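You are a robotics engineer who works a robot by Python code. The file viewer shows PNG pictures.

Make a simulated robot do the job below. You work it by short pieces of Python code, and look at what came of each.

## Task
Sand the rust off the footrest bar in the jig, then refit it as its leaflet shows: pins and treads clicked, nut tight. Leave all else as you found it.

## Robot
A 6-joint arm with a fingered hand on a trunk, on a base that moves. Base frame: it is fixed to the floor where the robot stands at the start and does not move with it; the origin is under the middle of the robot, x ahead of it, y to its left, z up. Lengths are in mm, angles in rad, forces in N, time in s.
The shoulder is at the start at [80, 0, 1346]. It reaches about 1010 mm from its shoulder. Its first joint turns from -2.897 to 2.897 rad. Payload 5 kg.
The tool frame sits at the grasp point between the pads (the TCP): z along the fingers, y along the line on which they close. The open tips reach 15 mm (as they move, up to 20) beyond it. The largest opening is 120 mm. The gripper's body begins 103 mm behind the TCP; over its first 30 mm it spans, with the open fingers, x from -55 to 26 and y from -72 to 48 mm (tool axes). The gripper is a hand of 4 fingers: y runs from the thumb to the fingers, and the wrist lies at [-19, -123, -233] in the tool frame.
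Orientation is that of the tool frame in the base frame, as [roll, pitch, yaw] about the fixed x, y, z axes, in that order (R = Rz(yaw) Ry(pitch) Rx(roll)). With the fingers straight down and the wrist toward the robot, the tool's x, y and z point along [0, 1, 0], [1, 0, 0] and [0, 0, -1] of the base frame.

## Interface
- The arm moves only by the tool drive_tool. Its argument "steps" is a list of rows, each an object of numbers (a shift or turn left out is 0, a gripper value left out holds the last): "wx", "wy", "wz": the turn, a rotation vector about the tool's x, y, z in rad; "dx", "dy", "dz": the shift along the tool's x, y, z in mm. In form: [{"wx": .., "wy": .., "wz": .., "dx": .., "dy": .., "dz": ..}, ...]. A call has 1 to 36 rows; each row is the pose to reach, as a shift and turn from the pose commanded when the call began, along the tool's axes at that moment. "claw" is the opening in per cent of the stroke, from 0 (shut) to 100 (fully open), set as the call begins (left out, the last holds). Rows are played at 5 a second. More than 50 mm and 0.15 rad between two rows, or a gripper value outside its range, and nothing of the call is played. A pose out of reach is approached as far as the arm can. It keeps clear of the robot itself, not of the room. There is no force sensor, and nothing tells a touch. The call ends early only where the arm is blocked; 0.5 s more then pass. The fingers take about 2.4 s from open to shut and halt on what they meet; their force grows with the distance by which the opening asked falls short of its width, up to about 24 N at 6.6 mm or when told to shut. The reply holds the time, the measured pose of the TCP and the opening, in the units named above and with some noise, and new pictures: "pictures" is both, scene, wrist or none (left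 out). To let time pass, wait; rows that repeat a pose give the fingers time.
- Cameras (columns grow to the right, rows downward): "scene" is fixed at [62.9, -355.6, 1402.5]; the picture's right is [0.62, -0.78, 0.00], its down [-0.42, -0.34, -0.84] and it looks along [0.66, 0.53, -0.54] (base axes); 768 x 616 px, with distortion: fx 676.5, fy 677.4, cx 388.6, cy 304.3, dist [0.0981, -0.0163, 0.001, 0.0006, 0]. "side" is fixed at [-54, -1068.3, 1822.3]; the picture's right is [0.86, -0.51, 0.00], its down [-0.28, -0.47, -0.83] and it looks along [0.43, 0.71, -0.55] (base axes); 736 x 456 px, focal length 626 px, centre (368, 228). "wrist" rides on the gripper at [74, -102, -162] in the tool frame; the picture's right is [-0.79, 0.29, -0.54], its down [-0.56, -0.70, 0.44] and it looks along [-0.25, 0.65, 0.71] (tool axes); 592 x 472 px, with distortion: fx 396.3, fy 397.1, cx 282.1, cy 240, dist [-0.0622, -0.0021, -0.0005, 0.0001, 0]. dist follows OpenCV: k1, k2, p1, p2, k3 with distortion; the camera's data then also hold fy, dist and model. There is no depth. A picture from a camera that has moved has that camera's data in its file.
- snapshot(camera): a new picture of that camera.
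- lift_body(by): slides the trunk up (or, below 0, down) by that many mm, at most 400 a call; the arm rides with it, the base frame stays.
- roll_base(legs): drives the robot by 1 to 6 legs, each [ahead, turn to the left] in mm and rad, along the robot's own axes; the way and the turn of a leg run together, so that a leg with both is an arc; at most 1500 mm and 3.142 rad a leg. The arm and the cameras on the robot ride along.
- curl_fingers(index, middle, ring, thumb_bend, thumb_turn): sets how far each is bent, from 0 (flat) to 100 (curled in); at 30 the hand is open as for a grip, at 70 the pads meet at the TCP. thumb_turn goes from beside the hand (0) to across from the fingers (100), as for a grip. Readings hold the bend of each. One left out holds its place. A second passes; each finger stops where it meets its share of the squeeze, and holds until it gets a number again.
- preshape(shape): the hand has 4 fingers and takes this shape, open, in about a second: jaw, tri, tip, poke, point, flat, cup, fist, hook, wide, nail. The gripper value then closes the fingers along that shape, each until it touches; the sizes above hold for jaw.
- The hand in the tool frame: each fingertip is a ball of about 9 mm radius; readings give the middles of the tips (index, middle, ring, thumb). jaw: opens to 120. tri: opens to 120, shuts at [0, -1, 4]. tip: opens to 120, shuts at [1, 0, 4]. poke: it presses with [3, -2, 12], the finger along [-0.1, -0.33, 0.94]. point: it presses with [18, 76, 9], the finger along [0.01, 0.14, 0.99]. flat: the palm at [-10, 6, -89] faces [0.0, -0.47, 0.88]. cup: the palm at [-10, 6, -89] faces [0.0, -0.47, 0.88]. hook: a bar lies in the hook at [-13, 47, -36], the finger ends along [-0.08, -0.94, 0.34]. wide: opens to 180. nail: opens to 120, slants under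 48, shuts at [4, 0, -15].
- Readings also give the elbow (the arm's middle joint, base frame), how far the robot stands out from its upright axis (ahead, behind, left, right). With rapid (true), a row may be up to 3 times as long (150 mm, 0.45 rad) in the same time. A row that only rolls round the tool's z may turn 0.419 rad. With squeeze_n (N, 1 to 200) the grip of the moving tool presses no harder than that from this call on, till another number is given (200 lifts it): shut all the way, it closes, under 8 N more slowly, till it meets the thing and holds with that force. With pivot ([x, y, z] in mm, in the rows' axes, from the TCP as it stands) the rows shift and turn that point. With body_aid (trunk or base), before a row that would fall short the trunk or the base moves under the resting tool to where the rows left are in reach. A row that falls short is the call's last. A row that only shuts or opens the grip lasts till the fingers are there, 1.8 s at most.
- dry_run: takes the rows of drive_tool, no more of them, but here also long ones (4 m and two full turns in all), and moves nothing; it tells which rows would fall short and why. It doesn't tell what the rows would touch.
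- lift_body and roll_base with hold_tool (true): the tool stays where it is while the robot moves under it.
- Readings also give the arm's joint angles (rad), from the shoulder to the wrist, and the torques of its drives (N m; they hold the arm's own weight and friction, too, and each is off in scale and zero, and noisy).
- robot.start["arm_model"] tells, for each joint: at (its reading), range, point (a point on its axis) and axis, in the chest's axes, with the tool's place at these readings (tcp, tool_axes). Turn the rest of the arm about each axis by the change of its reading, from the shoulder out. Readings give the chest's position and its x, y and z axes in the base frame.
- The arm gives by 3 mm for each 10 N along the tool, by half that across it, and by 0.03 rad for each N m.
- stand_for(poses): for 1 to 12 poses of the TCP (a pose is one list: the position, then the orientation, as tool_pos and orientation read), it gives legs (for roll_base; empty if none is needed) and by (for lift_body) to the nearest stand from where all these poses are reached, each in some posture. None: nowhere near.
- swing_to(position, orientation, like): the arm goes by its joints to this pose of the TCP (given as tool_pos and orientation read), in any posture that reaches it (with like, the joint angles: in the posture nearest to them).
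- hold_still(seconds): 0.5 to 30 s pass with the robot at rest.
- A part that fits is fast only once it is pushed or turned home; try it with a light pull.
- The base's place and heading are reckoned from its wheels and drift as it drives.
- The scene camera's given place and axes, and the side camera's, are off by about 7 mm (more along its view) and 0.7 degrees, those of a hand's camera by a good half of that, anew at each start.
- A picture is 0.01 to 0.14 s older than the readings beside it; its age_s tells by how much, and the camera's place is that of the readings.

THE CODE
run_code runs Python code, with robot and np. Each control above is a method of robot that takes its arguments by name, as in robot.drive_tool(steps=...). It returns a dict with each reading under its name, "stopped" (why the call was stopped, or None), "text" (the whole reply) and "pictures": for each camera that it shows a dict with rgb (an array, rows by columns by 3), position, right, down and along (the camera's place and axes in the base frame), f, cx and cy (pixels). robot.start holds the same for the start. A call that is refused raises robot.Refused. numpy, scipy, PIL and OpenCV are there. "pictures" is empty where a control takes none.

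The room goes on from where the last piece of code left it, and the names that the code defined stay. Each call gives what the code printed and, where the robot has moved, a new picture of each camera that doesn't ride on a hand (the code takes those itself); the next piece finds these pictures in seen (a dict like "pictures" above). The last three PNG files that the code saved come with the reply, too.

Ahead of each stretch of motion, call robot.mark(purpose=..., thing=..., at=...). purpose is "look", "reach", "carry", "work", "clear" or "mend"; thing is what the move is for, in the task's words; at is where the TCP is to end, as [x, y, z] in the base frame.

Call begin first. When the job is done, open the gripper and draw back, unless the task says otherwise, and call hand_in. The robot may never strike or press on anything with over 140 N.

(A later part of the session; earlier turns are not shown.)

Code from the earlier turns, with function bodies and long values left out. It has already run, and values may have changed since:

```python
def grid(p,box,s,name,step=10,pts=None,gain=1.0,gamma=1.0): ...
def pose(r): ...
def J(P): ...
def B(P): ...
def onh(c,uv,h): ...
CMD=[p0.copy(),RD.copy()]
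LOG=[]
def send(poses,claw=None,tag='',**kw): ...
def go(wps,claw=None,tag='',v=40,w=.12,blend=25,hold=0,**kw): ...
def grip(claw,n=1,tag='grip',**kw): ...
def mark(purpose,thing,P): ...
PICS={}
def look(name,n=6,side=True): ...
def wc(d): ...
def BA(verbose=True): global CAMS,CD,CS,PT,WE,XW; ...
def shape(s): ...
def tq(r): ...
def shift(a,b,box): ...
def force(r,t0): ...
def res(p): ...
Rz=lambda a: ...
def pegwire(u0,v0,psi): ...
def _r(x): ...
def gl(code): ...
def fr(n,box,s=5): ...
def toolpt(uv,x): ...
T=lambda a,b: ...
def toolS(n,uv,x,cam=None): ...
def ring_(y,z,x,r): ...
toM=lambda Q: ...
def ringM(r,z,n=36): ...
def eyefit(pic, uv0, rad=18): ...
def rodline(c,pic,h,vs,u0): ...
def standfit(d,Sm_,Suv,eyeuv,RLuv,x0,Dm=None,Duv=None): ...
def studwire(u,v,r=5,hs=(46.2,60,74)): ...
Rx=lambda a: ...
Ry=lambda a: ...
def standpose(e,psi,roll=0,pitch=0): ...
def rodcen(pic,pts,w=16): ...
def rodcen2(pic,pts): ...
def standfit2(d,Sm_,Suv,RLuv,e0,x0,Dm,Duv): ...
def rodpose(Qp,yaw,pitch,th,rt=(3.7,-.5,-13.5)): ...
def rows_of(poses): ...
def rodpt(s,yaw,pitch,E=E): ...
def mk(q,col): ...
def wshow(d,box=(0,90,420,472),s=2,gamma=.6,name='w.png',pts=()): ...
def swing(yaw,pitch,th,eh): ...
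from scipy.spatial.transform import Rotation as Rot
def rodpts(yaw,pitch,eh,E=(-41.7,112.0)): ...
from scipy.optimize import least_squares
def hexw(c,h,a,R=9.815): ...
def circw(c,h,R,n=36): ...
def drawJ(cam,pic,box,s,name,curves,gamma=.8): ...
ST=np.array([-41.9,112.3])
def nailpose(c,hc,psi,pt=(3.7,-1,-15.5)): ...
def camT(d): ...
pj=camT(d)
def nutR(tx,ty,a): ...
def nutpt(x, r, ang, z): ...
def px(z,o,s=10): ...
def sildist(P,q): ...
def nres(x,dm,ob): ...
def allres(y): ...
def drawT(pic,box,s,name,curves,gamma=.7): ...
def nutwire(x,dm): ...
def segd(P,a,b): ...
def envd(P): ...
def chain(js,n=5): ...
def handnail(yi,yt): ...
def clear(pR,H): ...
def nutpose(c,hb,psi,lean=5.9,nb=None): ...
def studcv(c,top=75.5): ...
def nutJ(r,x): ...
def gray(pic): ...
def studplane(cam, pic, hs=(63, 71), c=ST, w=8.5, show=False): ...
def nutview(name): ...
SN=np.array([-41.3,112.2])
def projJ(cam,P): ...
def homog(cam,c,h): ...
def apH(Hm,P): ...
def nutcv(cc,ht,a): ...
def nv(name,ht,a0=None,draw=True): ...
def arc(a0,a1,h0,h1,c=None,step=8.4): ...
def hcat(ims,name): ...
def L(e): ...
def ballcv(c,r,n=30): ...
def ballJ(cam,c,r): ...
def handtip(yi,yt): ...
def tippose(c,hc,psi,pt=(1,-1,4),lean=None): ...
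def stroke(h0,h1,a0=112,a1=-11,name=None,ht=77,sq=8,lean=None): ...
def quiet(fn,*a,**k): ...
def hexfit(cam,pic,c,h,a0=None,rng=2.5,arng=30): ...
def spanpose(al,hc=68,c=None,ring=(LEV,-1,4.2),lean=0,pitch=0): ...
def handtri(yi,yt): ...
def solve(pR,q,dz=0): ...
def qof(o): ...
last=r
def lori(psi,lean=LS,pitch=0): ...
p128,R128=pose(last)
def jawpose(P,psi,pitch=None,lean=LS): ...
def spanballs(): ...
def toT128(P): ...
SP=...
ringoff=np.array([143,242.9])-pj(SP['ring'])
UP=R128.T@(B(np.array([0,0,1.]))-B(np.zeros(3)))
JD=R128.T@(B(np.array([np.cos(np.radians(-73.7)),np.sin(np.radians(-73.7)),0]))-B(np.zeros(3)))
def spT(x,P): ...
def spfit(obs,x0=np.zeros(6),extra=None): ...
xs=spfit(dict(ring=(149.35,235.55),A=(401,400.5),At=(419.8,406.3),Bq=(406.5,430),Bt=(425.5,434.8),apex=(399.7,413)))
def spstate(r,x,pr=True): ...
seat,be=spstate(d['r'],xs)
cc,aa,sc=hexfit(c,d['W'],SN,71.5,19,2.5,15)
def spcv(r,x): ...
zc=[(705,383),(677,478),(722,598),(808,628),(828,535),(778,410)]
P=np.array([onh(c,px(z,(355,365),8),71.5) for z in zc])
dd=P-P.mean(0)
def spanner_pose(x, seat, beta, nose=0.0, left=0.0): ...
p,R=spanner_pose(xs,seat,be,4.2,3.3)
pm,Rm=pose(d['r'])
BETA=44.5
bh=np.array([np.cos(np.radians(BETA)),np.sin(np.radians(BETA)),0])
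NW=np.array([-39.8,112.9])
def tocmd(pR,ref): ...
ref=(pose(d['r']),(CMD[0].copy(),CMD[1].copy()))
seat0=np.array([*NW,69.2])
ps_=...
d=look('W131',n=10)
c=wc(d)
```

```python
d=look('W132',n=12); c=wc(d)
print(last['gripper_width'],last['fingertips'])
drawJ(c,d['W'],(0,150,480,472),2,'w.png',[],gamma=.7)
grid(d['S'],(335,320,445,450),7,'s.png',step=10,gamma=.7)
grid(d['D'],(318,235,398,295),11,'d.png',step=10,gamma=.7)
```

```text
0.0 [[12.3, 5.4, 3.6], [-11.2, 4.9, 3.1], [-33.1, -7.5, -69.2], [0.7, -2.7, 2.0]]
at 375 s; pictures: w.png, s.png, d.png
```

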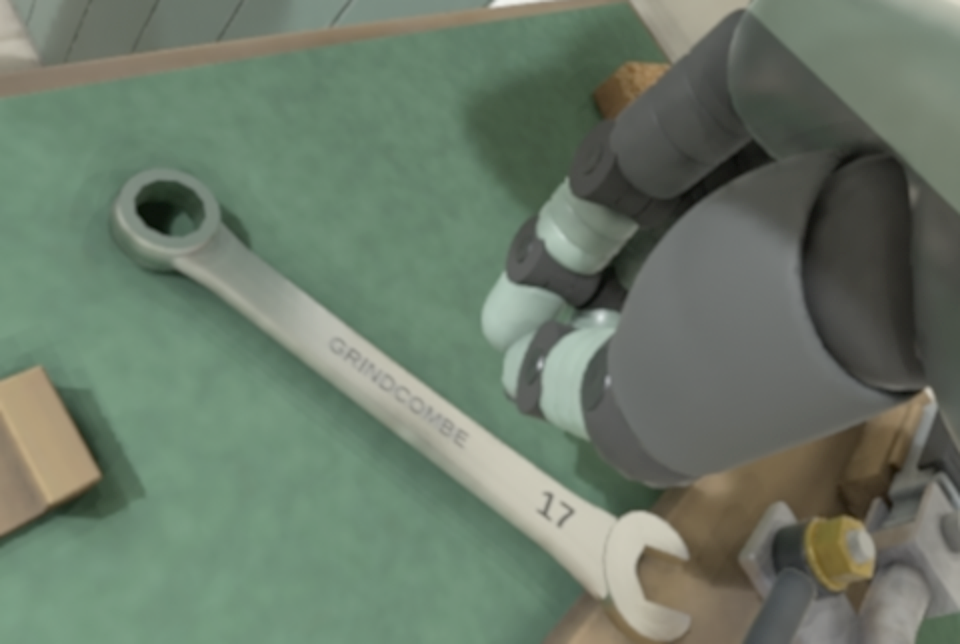

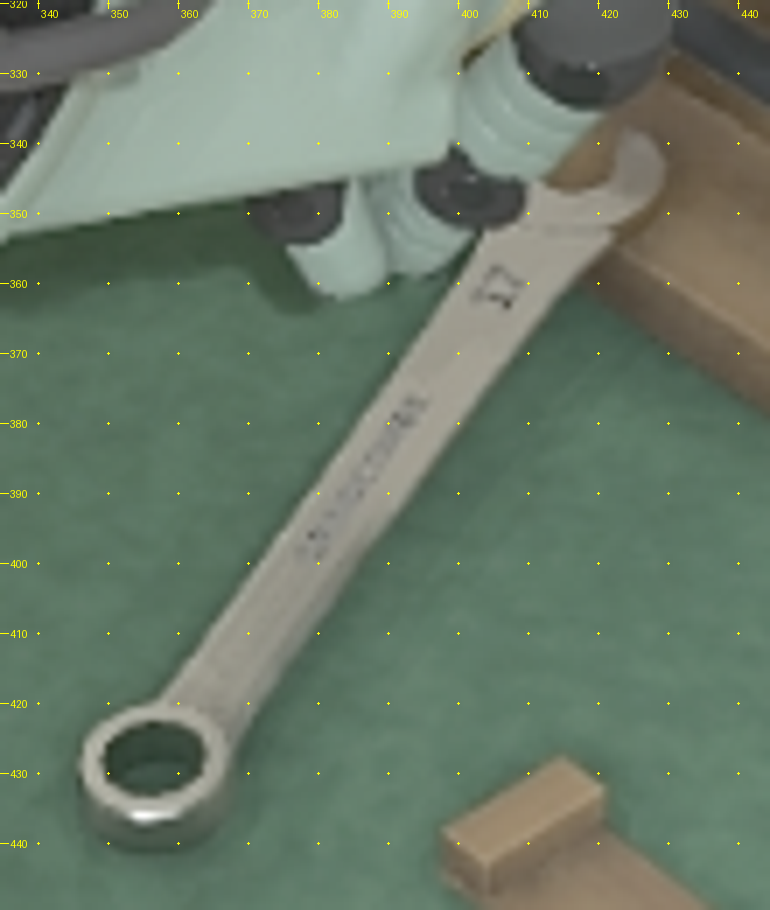

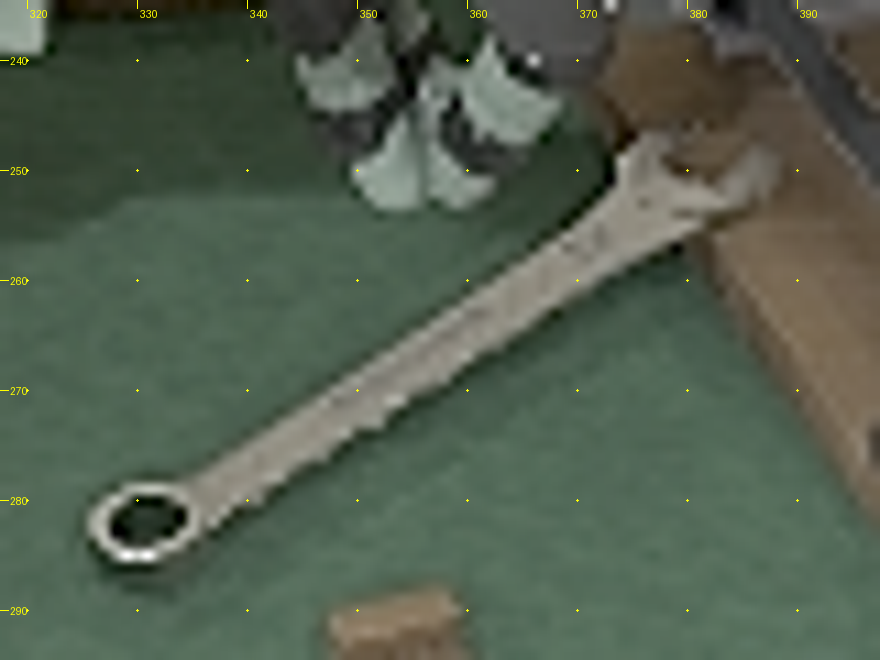

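```python
# spanner frame: origin ring centre mid-plane, x toward the jaw, y to its left, z up
O_=np.array([-201,2.1,15.9]); Rs0=Rz(-87.6)
def toS(P): return Rs0.T@(np.array(P,float)-O_)
SM=dict(ring=toS((-201,2.1,21.3)),A=toS((-186.2,-175.7,19.4)),At=toS((-181.3,-193.3,19.4)),Bq=toS((-202.6,-180.4,19.4)),Bt=toS((-197.0,-198.8,19.4)),apex=toS((-195.0,-174.0,19.4)),seat=toS((-193.0,-182.75,15.9)))
print({k:v.round(1) for k,v in SM.items()})
def Rsp(y): return Rot.from_euler('ZYX',y[3:6],degrees=True).as_matrix()
def spW(y,P): return y[:3]+Rsp(y)@np.array(P,float)
obs=[(c,'ring',(83.0,254.5),.6),(CS,'ring',(356.5,427.6),.5),(CD,'ring',(331.0,281.6),.5),(c,'A',(322.5,422.5),.8),(c,'At',(344.5,429.5),.8),(c,'Bq',(322,449.5),.8),(c,'Bt',(345,458),.8),(CS,'Bq',(421.9,345.9),.6),(CS,'Bt',(423.1,338.8),.8)]
def res_(y): return np.concatenate([(np.ravel(cm.proj(B(spW(y,SM[k]))))-np.array(uv))/s for cm,k,uv,s in obs])
s_=least_squares(res_,[-235,0,6,27,-5,0]); ys=s_.x; print(ys.round(1),np.sqrt(np.diag(np.linalg.inv(s_.jac.T@s_.jac))).round(2),s_.fun.round(1))
print('ring lowest',spW(ys,(-13,0,-5.4)).round(1),'head underside',[spW(ys,(x,y_,-3.5)).round(1) for x,y_ in ((168,-8),(175,12),(168,0))])
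def hw(x): return np.interp(x,[12,20,75,100,140,165],[9,7.4,7.7,8.0,9.3,11.3])
def spwire(y):
    return [([spW(y,SM[k]) for k in ('At','A','apex','Bq','Bt')],'magenta'),([spW(y,q) for q in circw((0,0),5.4,9.4)],'magenta'),([spW(y,(x,hw(x),2.7)) for x in (12,20,75,100,140,165)],'cyan'),([spW(y,(x,-hw(x),2.7)) for x in (12,20,75,100,140,165)],'cyan'),([spW(y,(x,-hw(x),-2.7)) for x in (12,20,75,100,140,165)],'yellow')]
drawJ(c,d['W'],(40,220,200,360),6,'w.png',spwire(ys),gamma=.8)
drawJ(c,d['W'],(200,330,360,472),6,'d.png',spwire(ys),gamma=.8)
drawJ(CS,d['S'],(335,320,445,450),7,'s.png',spwire(ys),gamma=.7)
```

```text
{'ring': array([0. , 0. , 5.4]), 'A': array([178.3,   7.3,   3.5]), 'At': array([196.1,  11.5,   3.5]), 'Bq': array([182.3,  -9.2,   3.5]), 'Bt': array([200.9,  -4.4,   3.5]), 'apex': array([176.2,  -1.4,   3.5]), 'seat': array([185. ,   0.3,   0. ])}
[-237.5    5.1    6.9   22.5   -4.8    0.7] [0.31 0.52 0.73 0.19 0.28 2.34] [ 1.1 -1.   2.1  1.4  0.6  1.1  0.4 -0.9 -0.3  1.4 -0.9 -0.2 -0.2 -0.7 -0.1 -0.   1.  -1.6]
ring lowest [-249.     0.3    0.4] head underside [array([-79.5,  62. ,  17.3]), array([-80.7,  83.1,  18.2]), array([-82.6,  69.4,  17.4])]
at 375 s; pictures: w.png, d.png, s.png
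```

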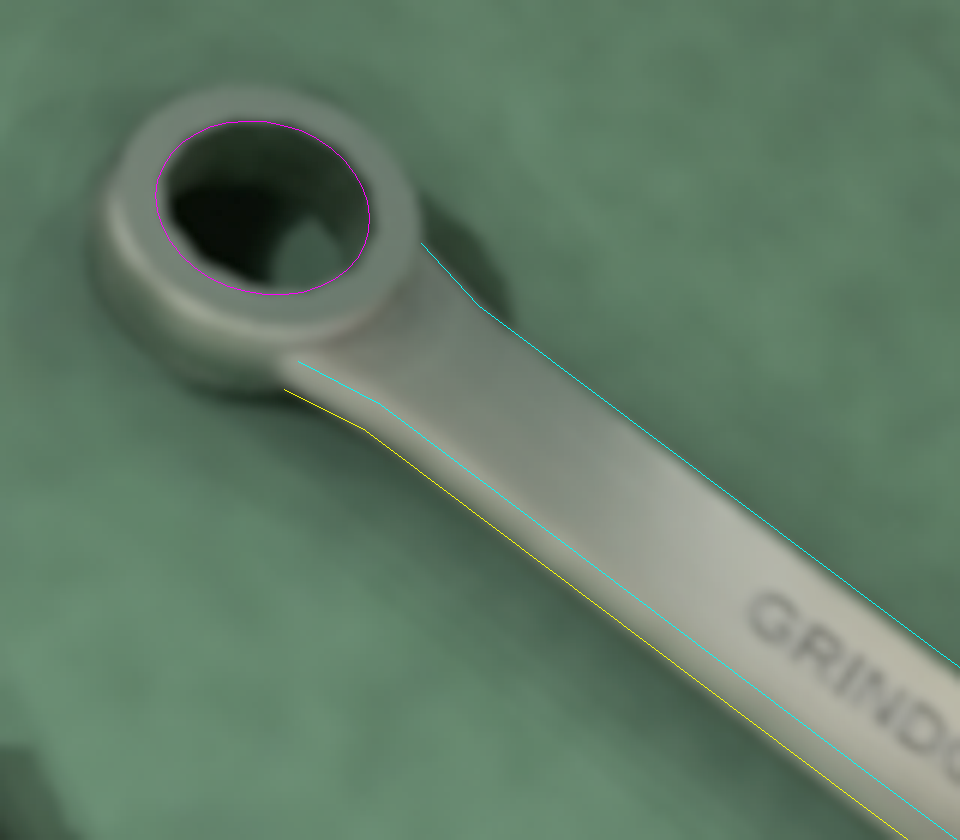

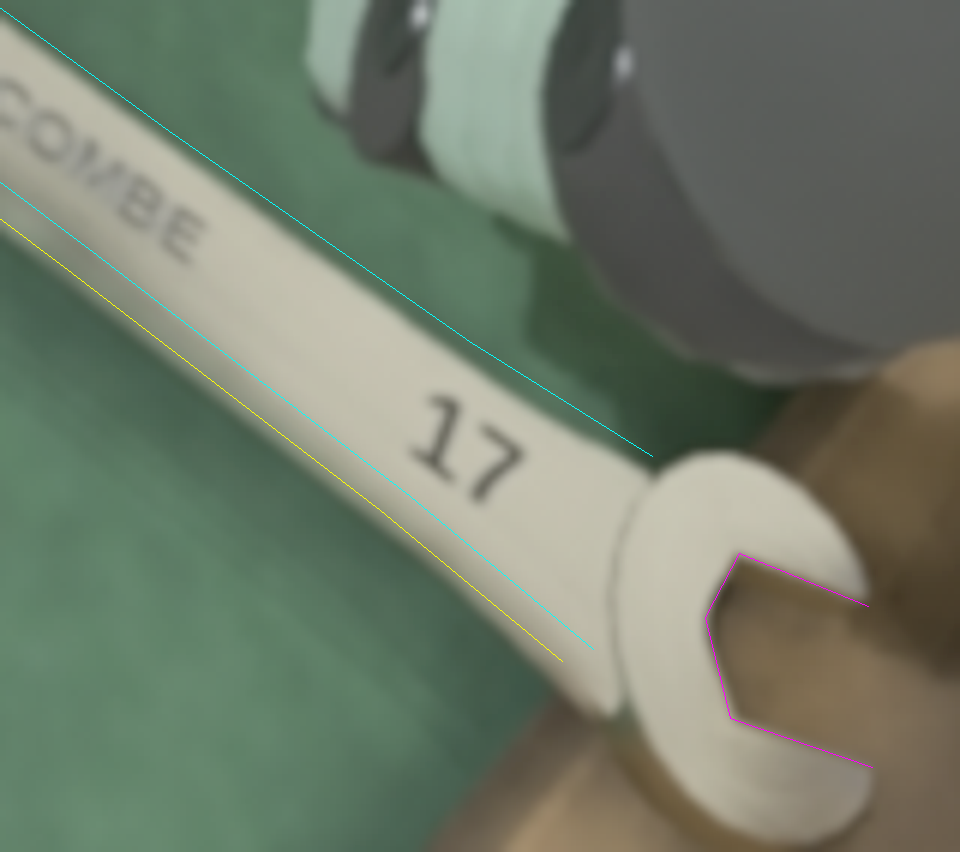

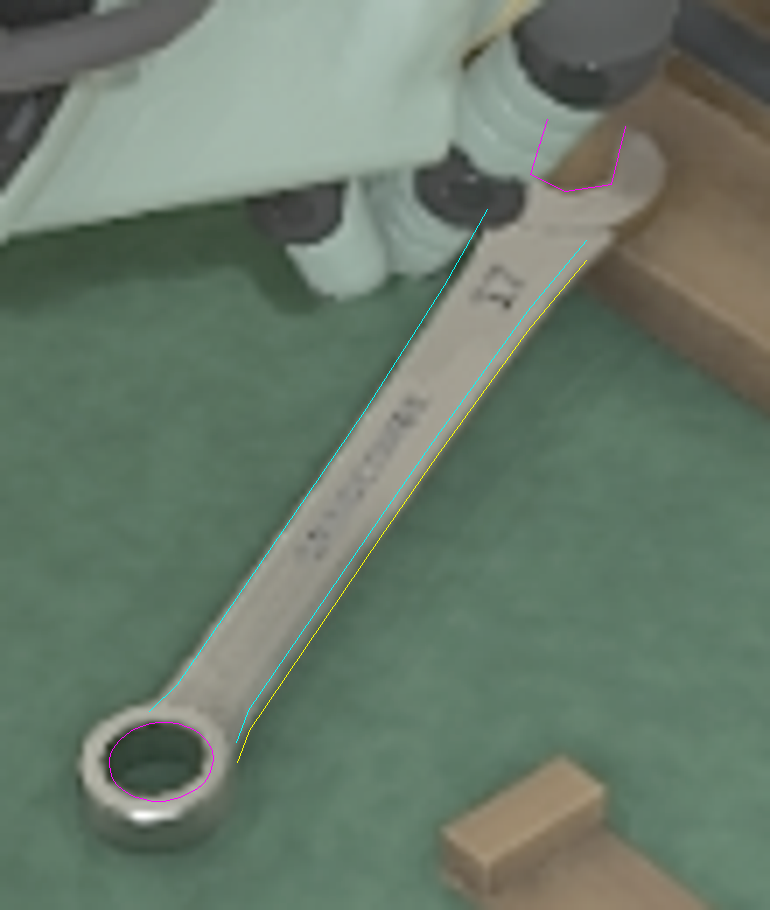

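```python
XG=85.
HU=spW(ys,(XG,-0.7,-2.7)); print('underside',HU.round(1))
NP=np.array([3.7,-1.5,-5.8]); LS=6.0
Rg=lori(112.0,LS,-4.8); print('tool -x in J',(J(B(np.zeros(3))+Rg@[-1,0,0])).round(3),'spanner x',Rsp(ys)[:,0].round(3))
errs=np.array([J(pose(e[3])[0])-J(e[1]) for e in LOG[-6:]]); print(errs.round(1)); ERR=np.array([-0.9,0.7,-0.1])
pg=B(HU+[0,0,-0.8]-ERR)-Rg@NP; print(J(pg).round(1))
mark('mend','spanner',J(pg))
shape('nail')
r=go([(J(pg)+[0,0,45],Rg,6),(J(pg)+[0,0,16],Rg,6)],claw=24,tag='down',squeeze_n=14)
print(last['gripper_width'],last['fingertips'])
d=look('W133',n=8); c=wc(d); p,R=pose(last)
print([J(p+R@np.array(t)).round(1) for t in last['fingertips']])
drawJ(c,d['W'],(60,170,460,472),2.3,'w.png',spwire(ys)+[([J(p+R@NP)+[0,0,-16+0.8+5.4]],'red')],gamma=.8)
drawJ(CS,d['S'],(335,320,445,450),7,'s.png',spwire(ys),gamma=.7)
```

```text
underside [-158.8   37.    11.3]
tool -x in J [0.93 0.37 0.08] spanner x [0.92 0.38 0.08]
[[-1.3 -0.1 -1.2]
 [-0.6 -0.2  0.4]
 [-1.1  0.3 -0.1]
 [-2.6  0.   0.7]
 [-0.8  0.3  0.3]
 [-0.9  1.6 -0.6]]
[-154.8   39.8    5.3]
shape nail t 376.4 J [-148.23   42.77   73.31] psi 120.8 err [-1.    1.46 -0.58] rot(mrad) [-2.9  4.5  0.8] w 110.9 stop None
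 tips [[1.0, 63.5, 5.2], [-12.3, -5.6, -53.5], [-32.6, -8.0, -65.8], [-0.5, -61.3, 3.7]] bend [32.0, 92.0, 95.0, 34.0, 99.0]
down t 379.6 J [-156.27   39.38   21.51] psi 112.3 err [-1.49 -0.41  0.2 ] rot(mrad) [-3.8  5.8 -1.2] w 29.2 stop None
29.2 [[3.9, 23.4, -14.6], [-12.0, -4.2, -55.0], [-33.0, -8.5, -65.1], [2.7, -24.9, -17.2]]
[array([-169.2,   57.6,   38.2]), array([-145.3,   32.8,   76.5]), array([-124.6,   35.4,   87.7]), array([-149.9,   13.3,   35.7])]
at 380 s; pictures: scene, side, w.png, s.png
```

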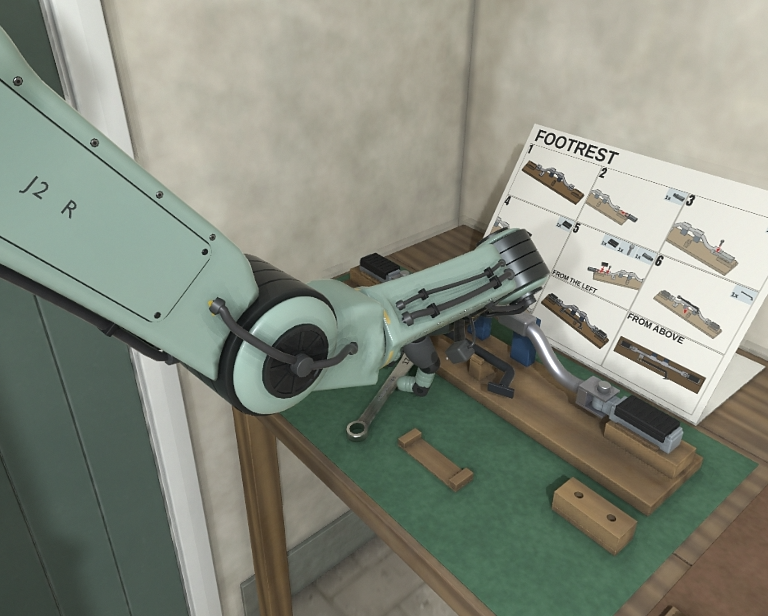

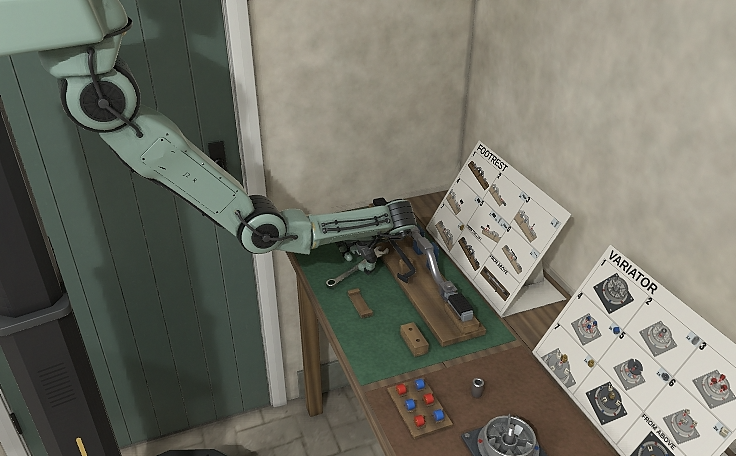

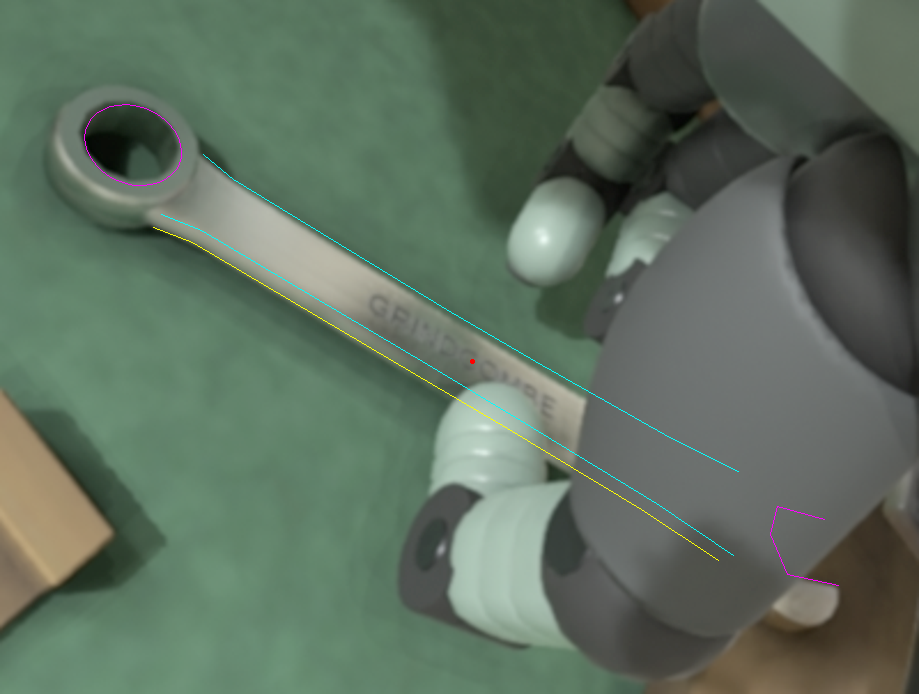

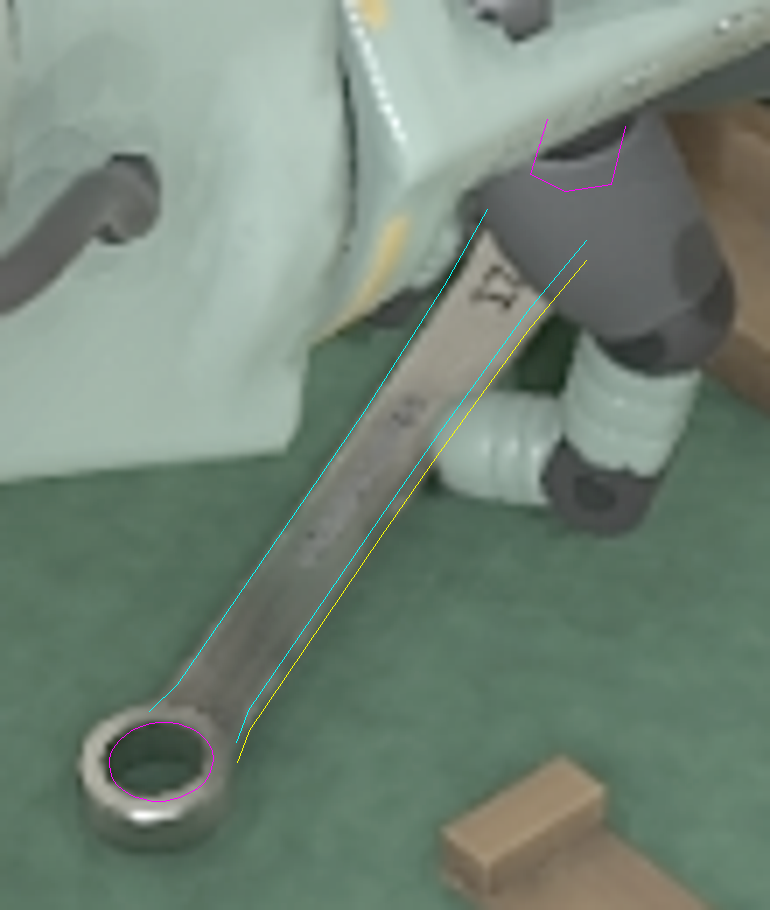

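```python
pq=J(pg)+np.array([0.3,0.3,-1.1])
r=go([(pq+[0,0,7],Rg,6),(pq,Rg,3)],tag='down',blend=2)
T0q=tq(last); p,R=pose(last); print([J(p+R@np.array(t)).round(1) for t in last['fingertips']])
dA=look('W134',n=8)
r=grip(0,1,squeeze_n=12)
p,R=pose(last); print([J(p+R@np.array(t)).round(1) for t in last['fingertips']], force(last,T0q))
d=look('W135',n=8); c=wc(d)
hcat([drawJ(wc(PICS[n_]),PICS[n_]['W'],(210,250,330,380),4,'t.png',[],gamma=.7) for n_ in ('W134','W135')],'d.png')
drawJ(c,d['W'],(60,150,460,472),2.3,'w.png',spwire(ys),gamma=.8)
drawJ(CS,d['S'],(335,320,445,450),7,'s.png',spwire(ys),gamma=.7)
print(shift(PICS['W132']['S'],d['S'],(344,418,370,442)))
```

```text
down t 380.8 J [-156.01   40.23    4.51] psi 112.2 err [-1.53  0.15  0.3 ] rot(mrad) [-3.6  5.6  0.8] w 29.2 stop None
[array([-168.9,   58.4,   21.2]), array([-145.1,   33.7,   59.5]), array([-124.3,   36.2,   70.7]), array([-149.7,   14.1,   18.7])]
grip t 382.3 J [-156.01   40.23    5.01] psi 112.2 err [-1.53  0.15  0.8 ] rot(mrad) [-3.6  5.6  0.8] w 12.6 stop None
 tips [[6.0, 12.4, -15.1], [-11.9, -5.0, -60.7], [-33.1, -7.9, -70.6], [3.0, -18.1, -16.4]] bend [74.0, 96.0, 98.0, 48.0, 100.0]
[array([-166.7,   47.5,   20.8]), array([-145. ,   32.2,   65.6]), array([-124.6,   36. ,   76.7]), array([-152.5,   20.3,   19.1])] [ 0.3  0.2 -2.1]
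(array([0.12, 0.  ]), 0.9757636785507202)
at 382 s; pictures: scene, side, d.png, w.png, s.png
```

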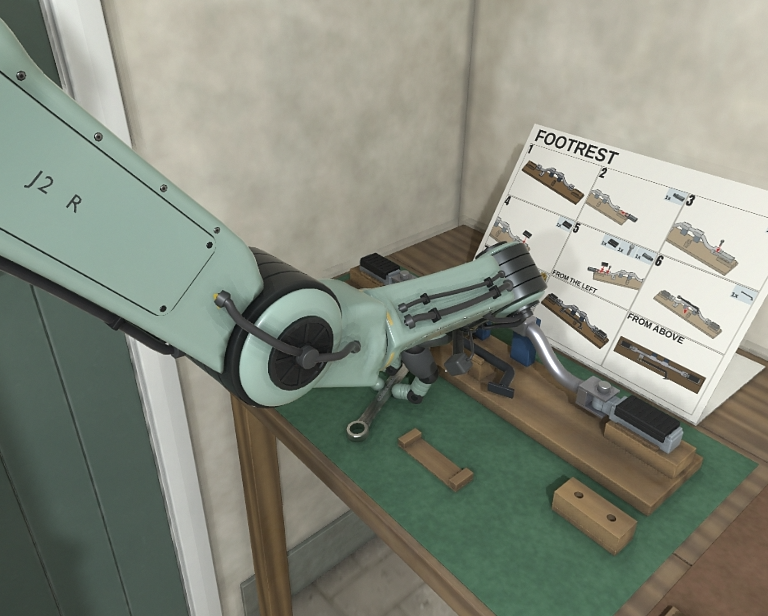

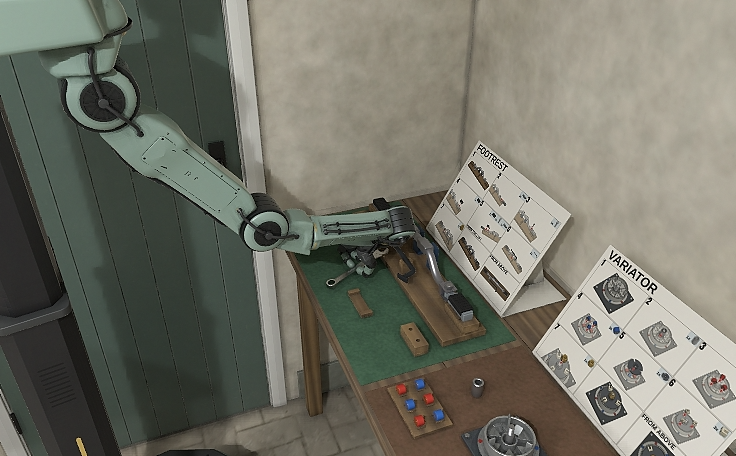

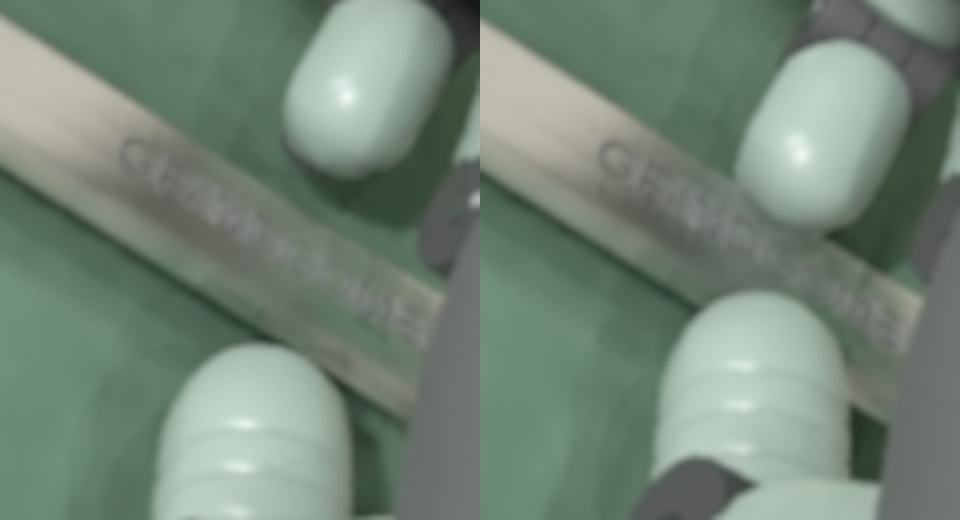

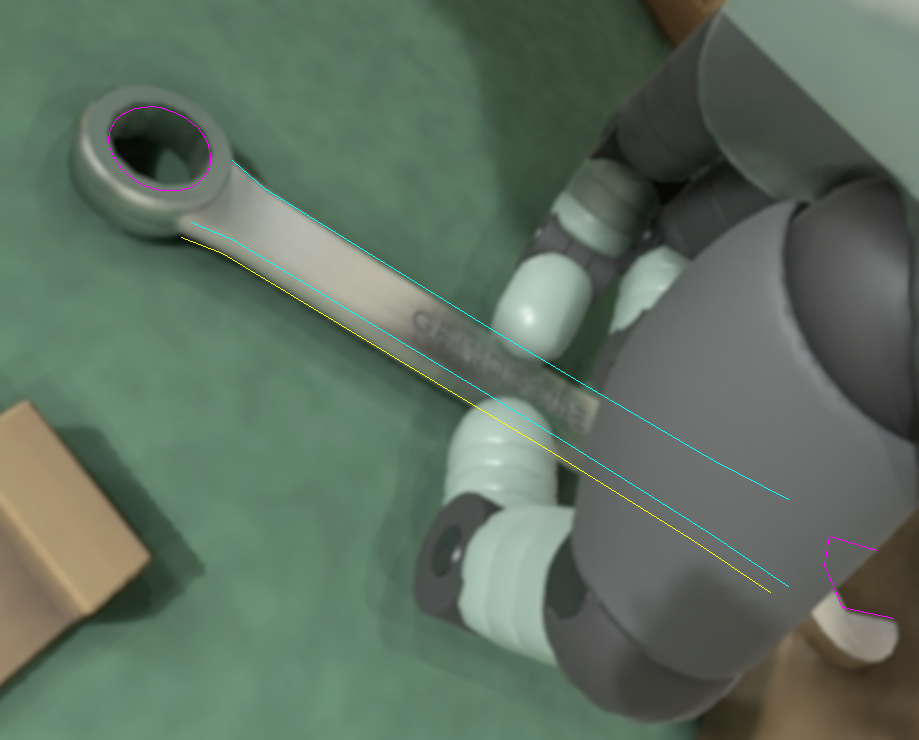

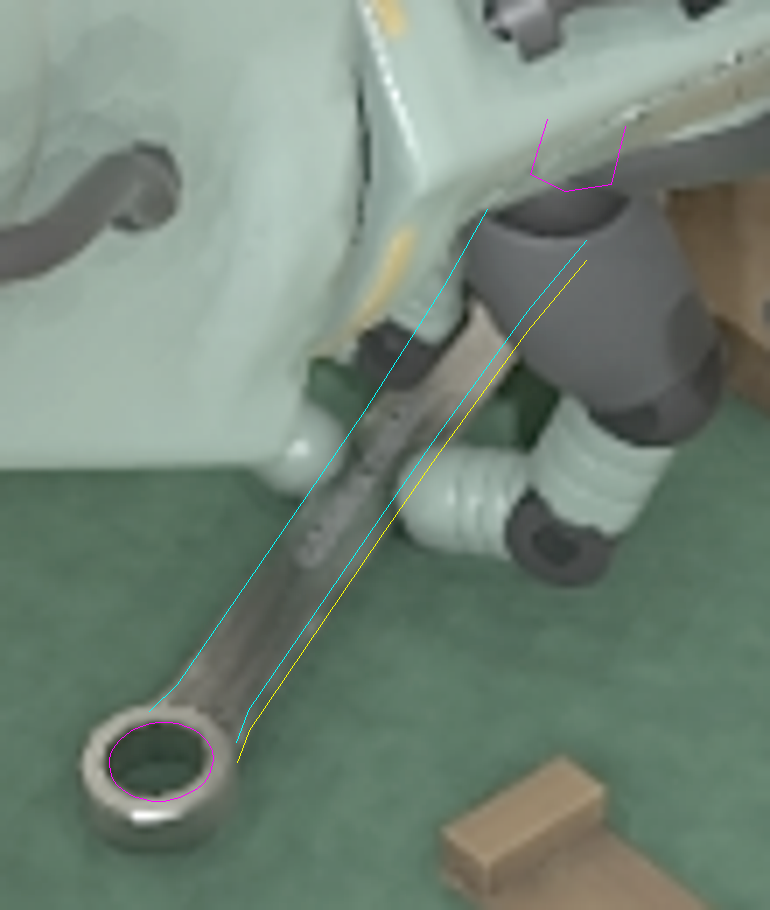

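```python
p135,R135=pose(last)
T135=lambda P: R135.T@(B(spW(ys,P))-p135)
r=go([(pq+[0,0,5],Rg,2.5),(pq+[0,0,18],Rg,6)],tag='lift',blend=2)
print(last['gripper_width'],last['fingertips'])
d=look('W136',n=8); c=wc(d)
def twire(Tf):
    return [([Tf(SM[k]) for k in ('At','A','apex','Bq','Bt')],'magenta'),([Tf(q) for q in circw((0,0),5.4,9.4)],'magenta'),([Tf((x,hw(x)-x*.009,2.7)) for x in (12,20,75,100,140,165)],'cyan'),([Tf((x,-hw(x)-x*.009,-2.7)) for x in (12,20,75,100,140,165)],'yellow')]
drawT(d['W'],(60,150,480,472),2.3,'w.png',twire(T135),gamma=.8)
print(shift(PICS['W135']['W'],d['W'],(100,188,158,242)),shift(PICS['W135']['W'],d['W'],(420,412,455,442)))
grid(d['S'],(335,320,445,450),7,'s.png',step=10,gamma=.7)
```

```text
lift t 383.6 J [-155.92   40.86   21.41] psi 112.2 err [-1.44  0.77 -0.8 ] rot(mrad) [-3.6  5.6  0.8] w 8.8 stop None
8.8 [[5.2, 12.7, -14.9], [-11.4, -4.1, -64.9], [-32.3, -7.0, -73.1], [3.0, -17.7, -17.9]]
(array([-6.5,  8.5]), 0.4899504780769348) (array([  7.12, -12.  ]), 0.3588096797466278)
at 384 s; pictures: scene, side, w.png, s.png
```

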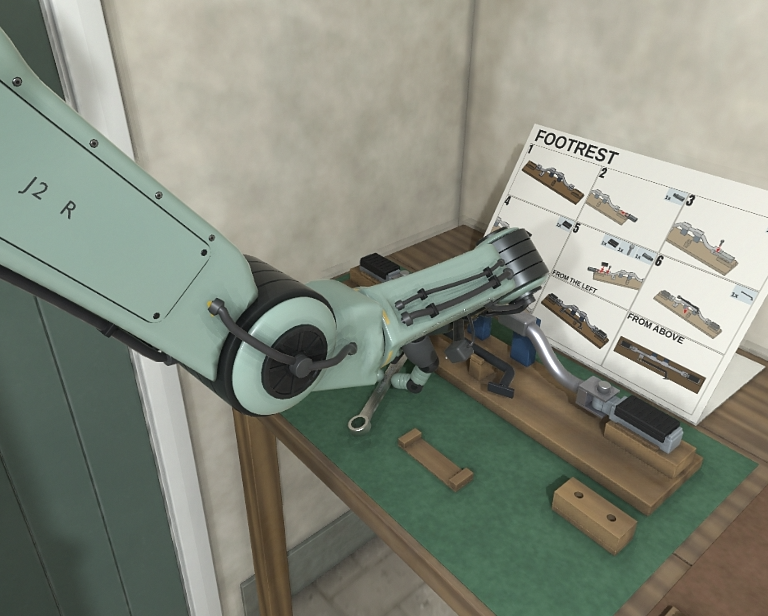

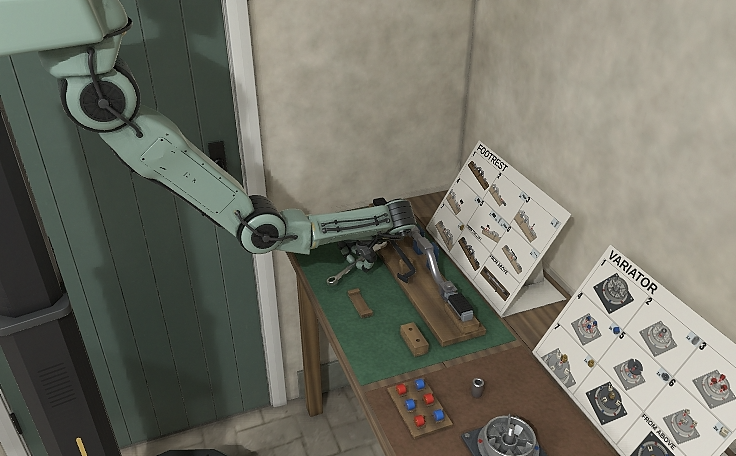

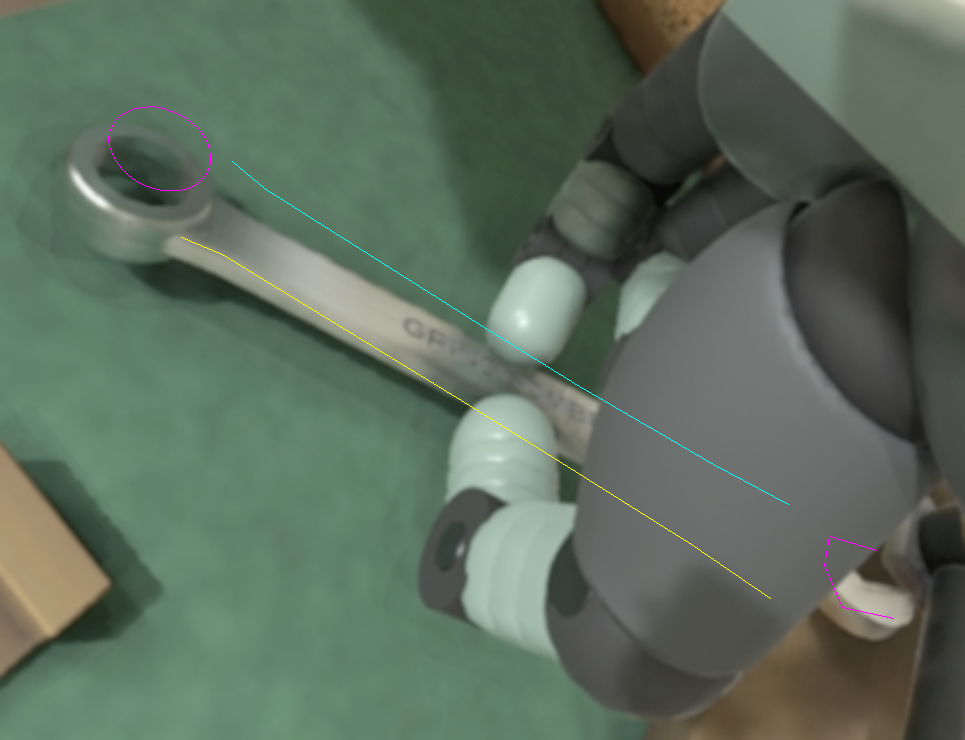

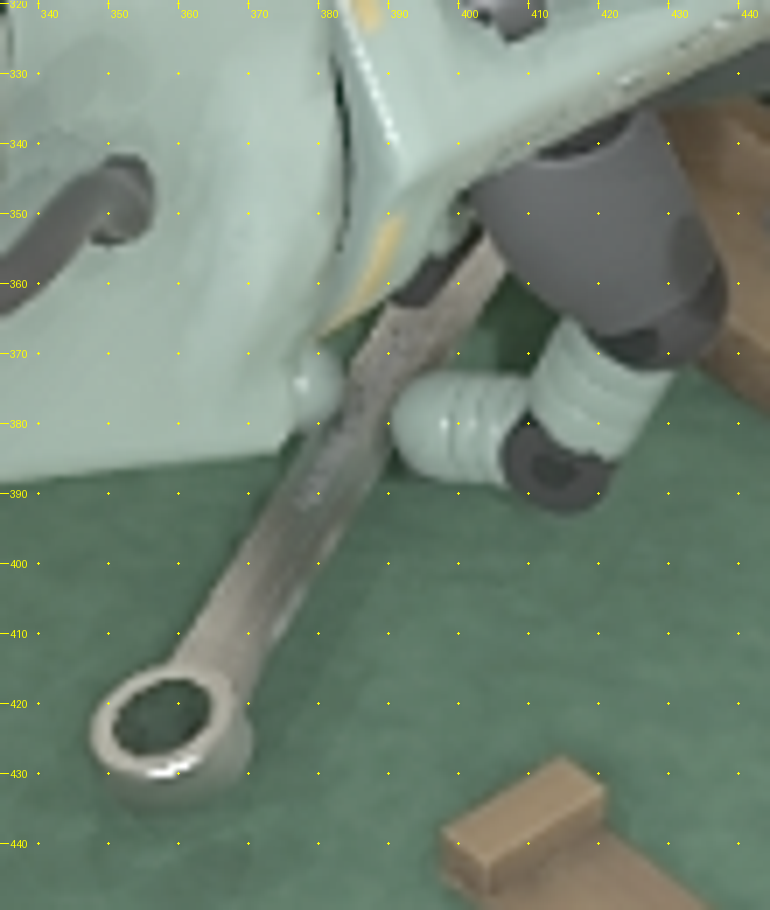

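```python
grid(d['W'],(80,190,180,280),9,'w.png',step=10,gamma=.55)
grid(d['W'],(395,370,485,450),10,'s.png',step=10,gamma=.7)
grid(d['D'],(318,235,398,295),11,'d.png',step=10,gamma=.7)
```

```text
at 384 s; pictures: w.png, s.png, d.png
```

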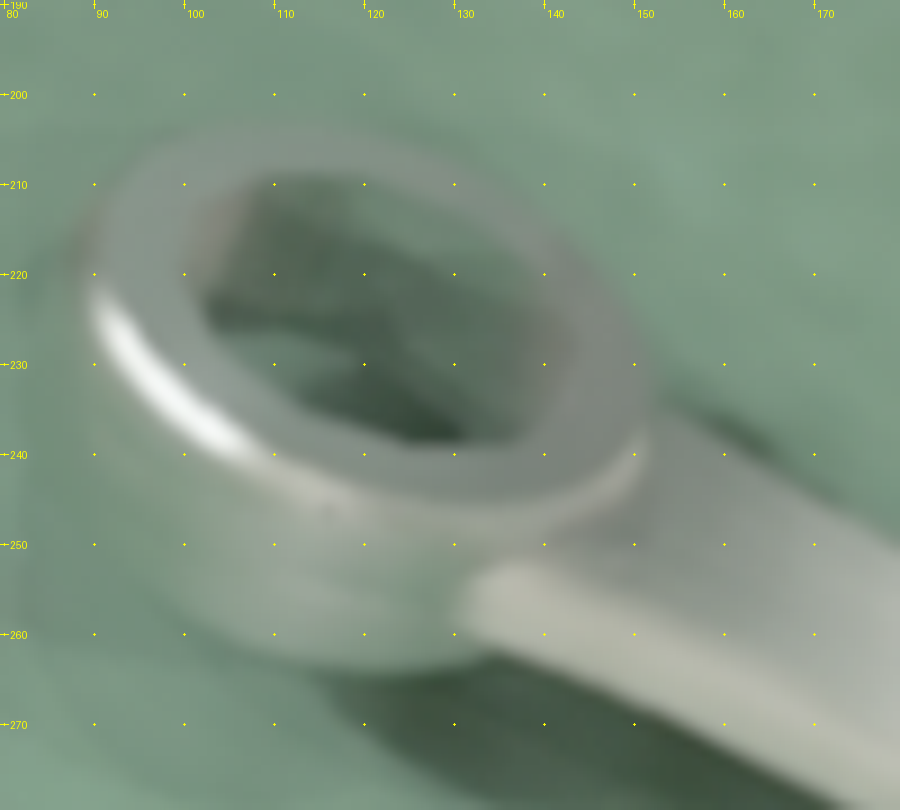

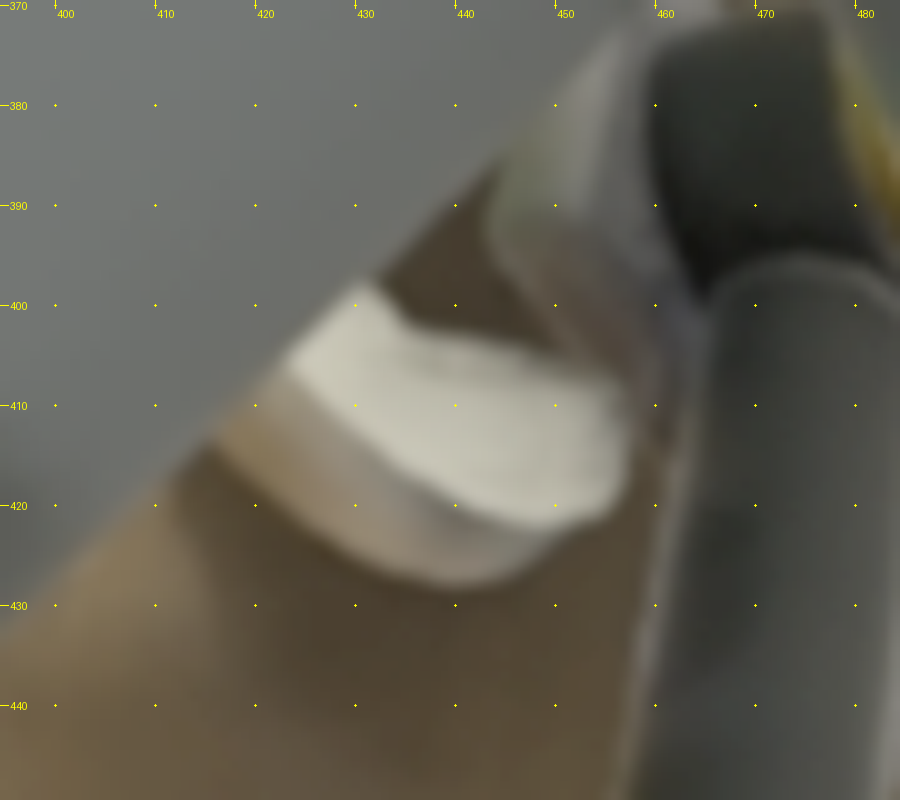

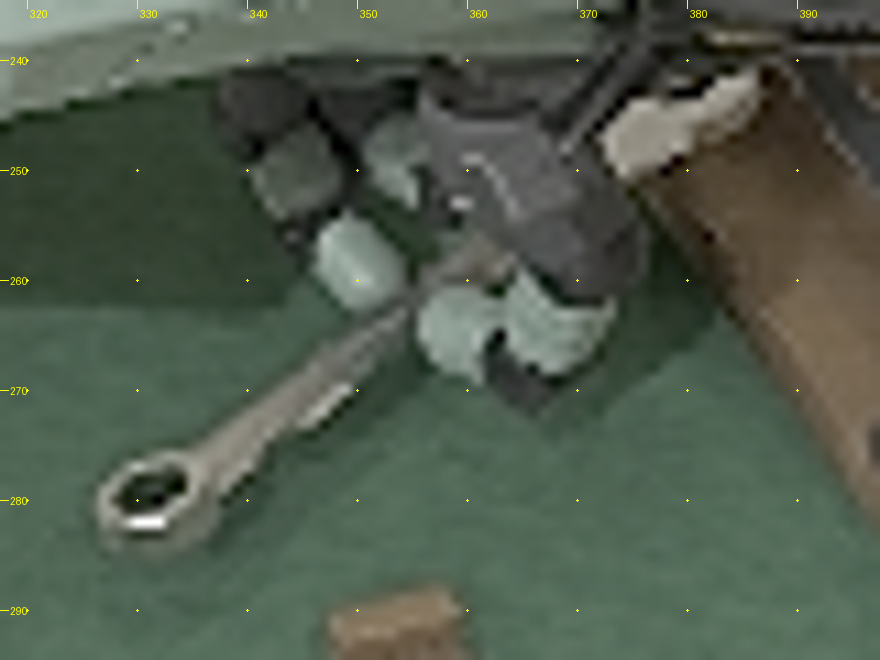

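```python
def ringres(cam,y,uvs,r=9.35,z=5.4):
    # back-project picked points of the bore's top edge onto the spanner's top plane
    n=Rsp(y)[:,2]; P0=spW(y,(0,0,z)); out=[]
    C=J(cam.t)
    for uv in uvs:
        Q=onh(cam,uv,0); t=((P0-C)@n)/((Q-C)@n); out.append(np.linalg.norm(C+t*(Q-C)-P0)-r)
    return np.array(out)
def fitW(d,wring,sring,dring,pts,y0,show=True):
    c=wc(d)
    def res_(y):
        o=list(ringres(c,y,wring)/.3)
        if sring is not None: o+=list((np.ravel(CS.proj(B(spW(y,SM['ring']))))-sring)/.7)
        if dring is not None: o+=list((np.ravel(CD.proj(B(spW(y,SM['ring']))))-dring)/.5)
        for cm,k,uv,s in pts: o+=list((np.ravel((c if cm is None else cm).proj(B(spW(y,SM[k]))))-np.array(uv))/s)
        return o
    s_=least_squares(res_,y0); print('y',s_.x.round(1),'sd',np.sqrt(np.diag(np.linalg.inv(s_.jac.T@s_.jac))).round(2),'res',np.round(s_.fun,1)); return s_.x
wr=[px(z,(80,190),9) for z in [(300,172),(230,190),(187,255),(207,325),(300,405),(410,447),(520,445),(575,360),(520,255),(440,200)]]
y1=fitW(d,wr,px((162,717),(335,320),7),px((150,489),(318,235),11),[(None,'Bq',(435,402.3),.8),(None,'Bt',(456.5,407.8),1.)],ys+[0,0,10,0,-3,-15])
p,R=pose(d['r'])
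for lab,P in (('underside centre',(XG,-.7,-2.7)),('index low',(XG,7.1,-2.7)),('index top',(XG,7.1,2.7)),('thumb low',(XG,-8.5,-2.7)),('thumb top',(XG,-8.5,2.7))): print(lab,(R.T@(B(spW(y1,P))-p)).round(1),'was',T135(P).round(1))
print('ring low',min(spW(y1,q)[2] for q in circw((0,0),-5.4,13.3)).round(1),'head low',min(spW(y1,q)[2] for q in circw((184,0),-3.5,18.5)).round(1))
drawJ(c,d['W'],(60,150,480,472),2.3,'w.png',spwire(y1),gamma=.8)
drawJ(CS,d['S'],(335,320,445,450),7,'s.png',spwire(y1),gamma=.7)
```

```text
y [-235.9    3.3   17.2   24.4   -8.2  -12.1] sd [0.27 0.63 0.82 0.25 0.32 0.87] res [ 0.3  0.5  0.2  0.1 -0.6  0.3  1.6 -0.3 -0.4  0.2  1.   0.5  0.9  0.4 -0.3  0.6  0.1 -0.7]
underside centre [ 3.3 -2.  -6.1] was [ 3.3 -1.3 -6.7]
index low [ 3.6  5.4 -3.7] was [ 3.4  6.5 -6. ]
index top [ 4.   7.1 -8.8] was [  3.4   7.  -11.4]
thumb low [ 3.1 -9.4 -8.5] was [ 3.1 -9.  -7.5]
thumb top [  3.5  -7.7 -13.6] was [  3.2  -8.5 -12.9]
ring low 8.7 head low 35.6
at 384 s; pictures: w.png, s.png
```

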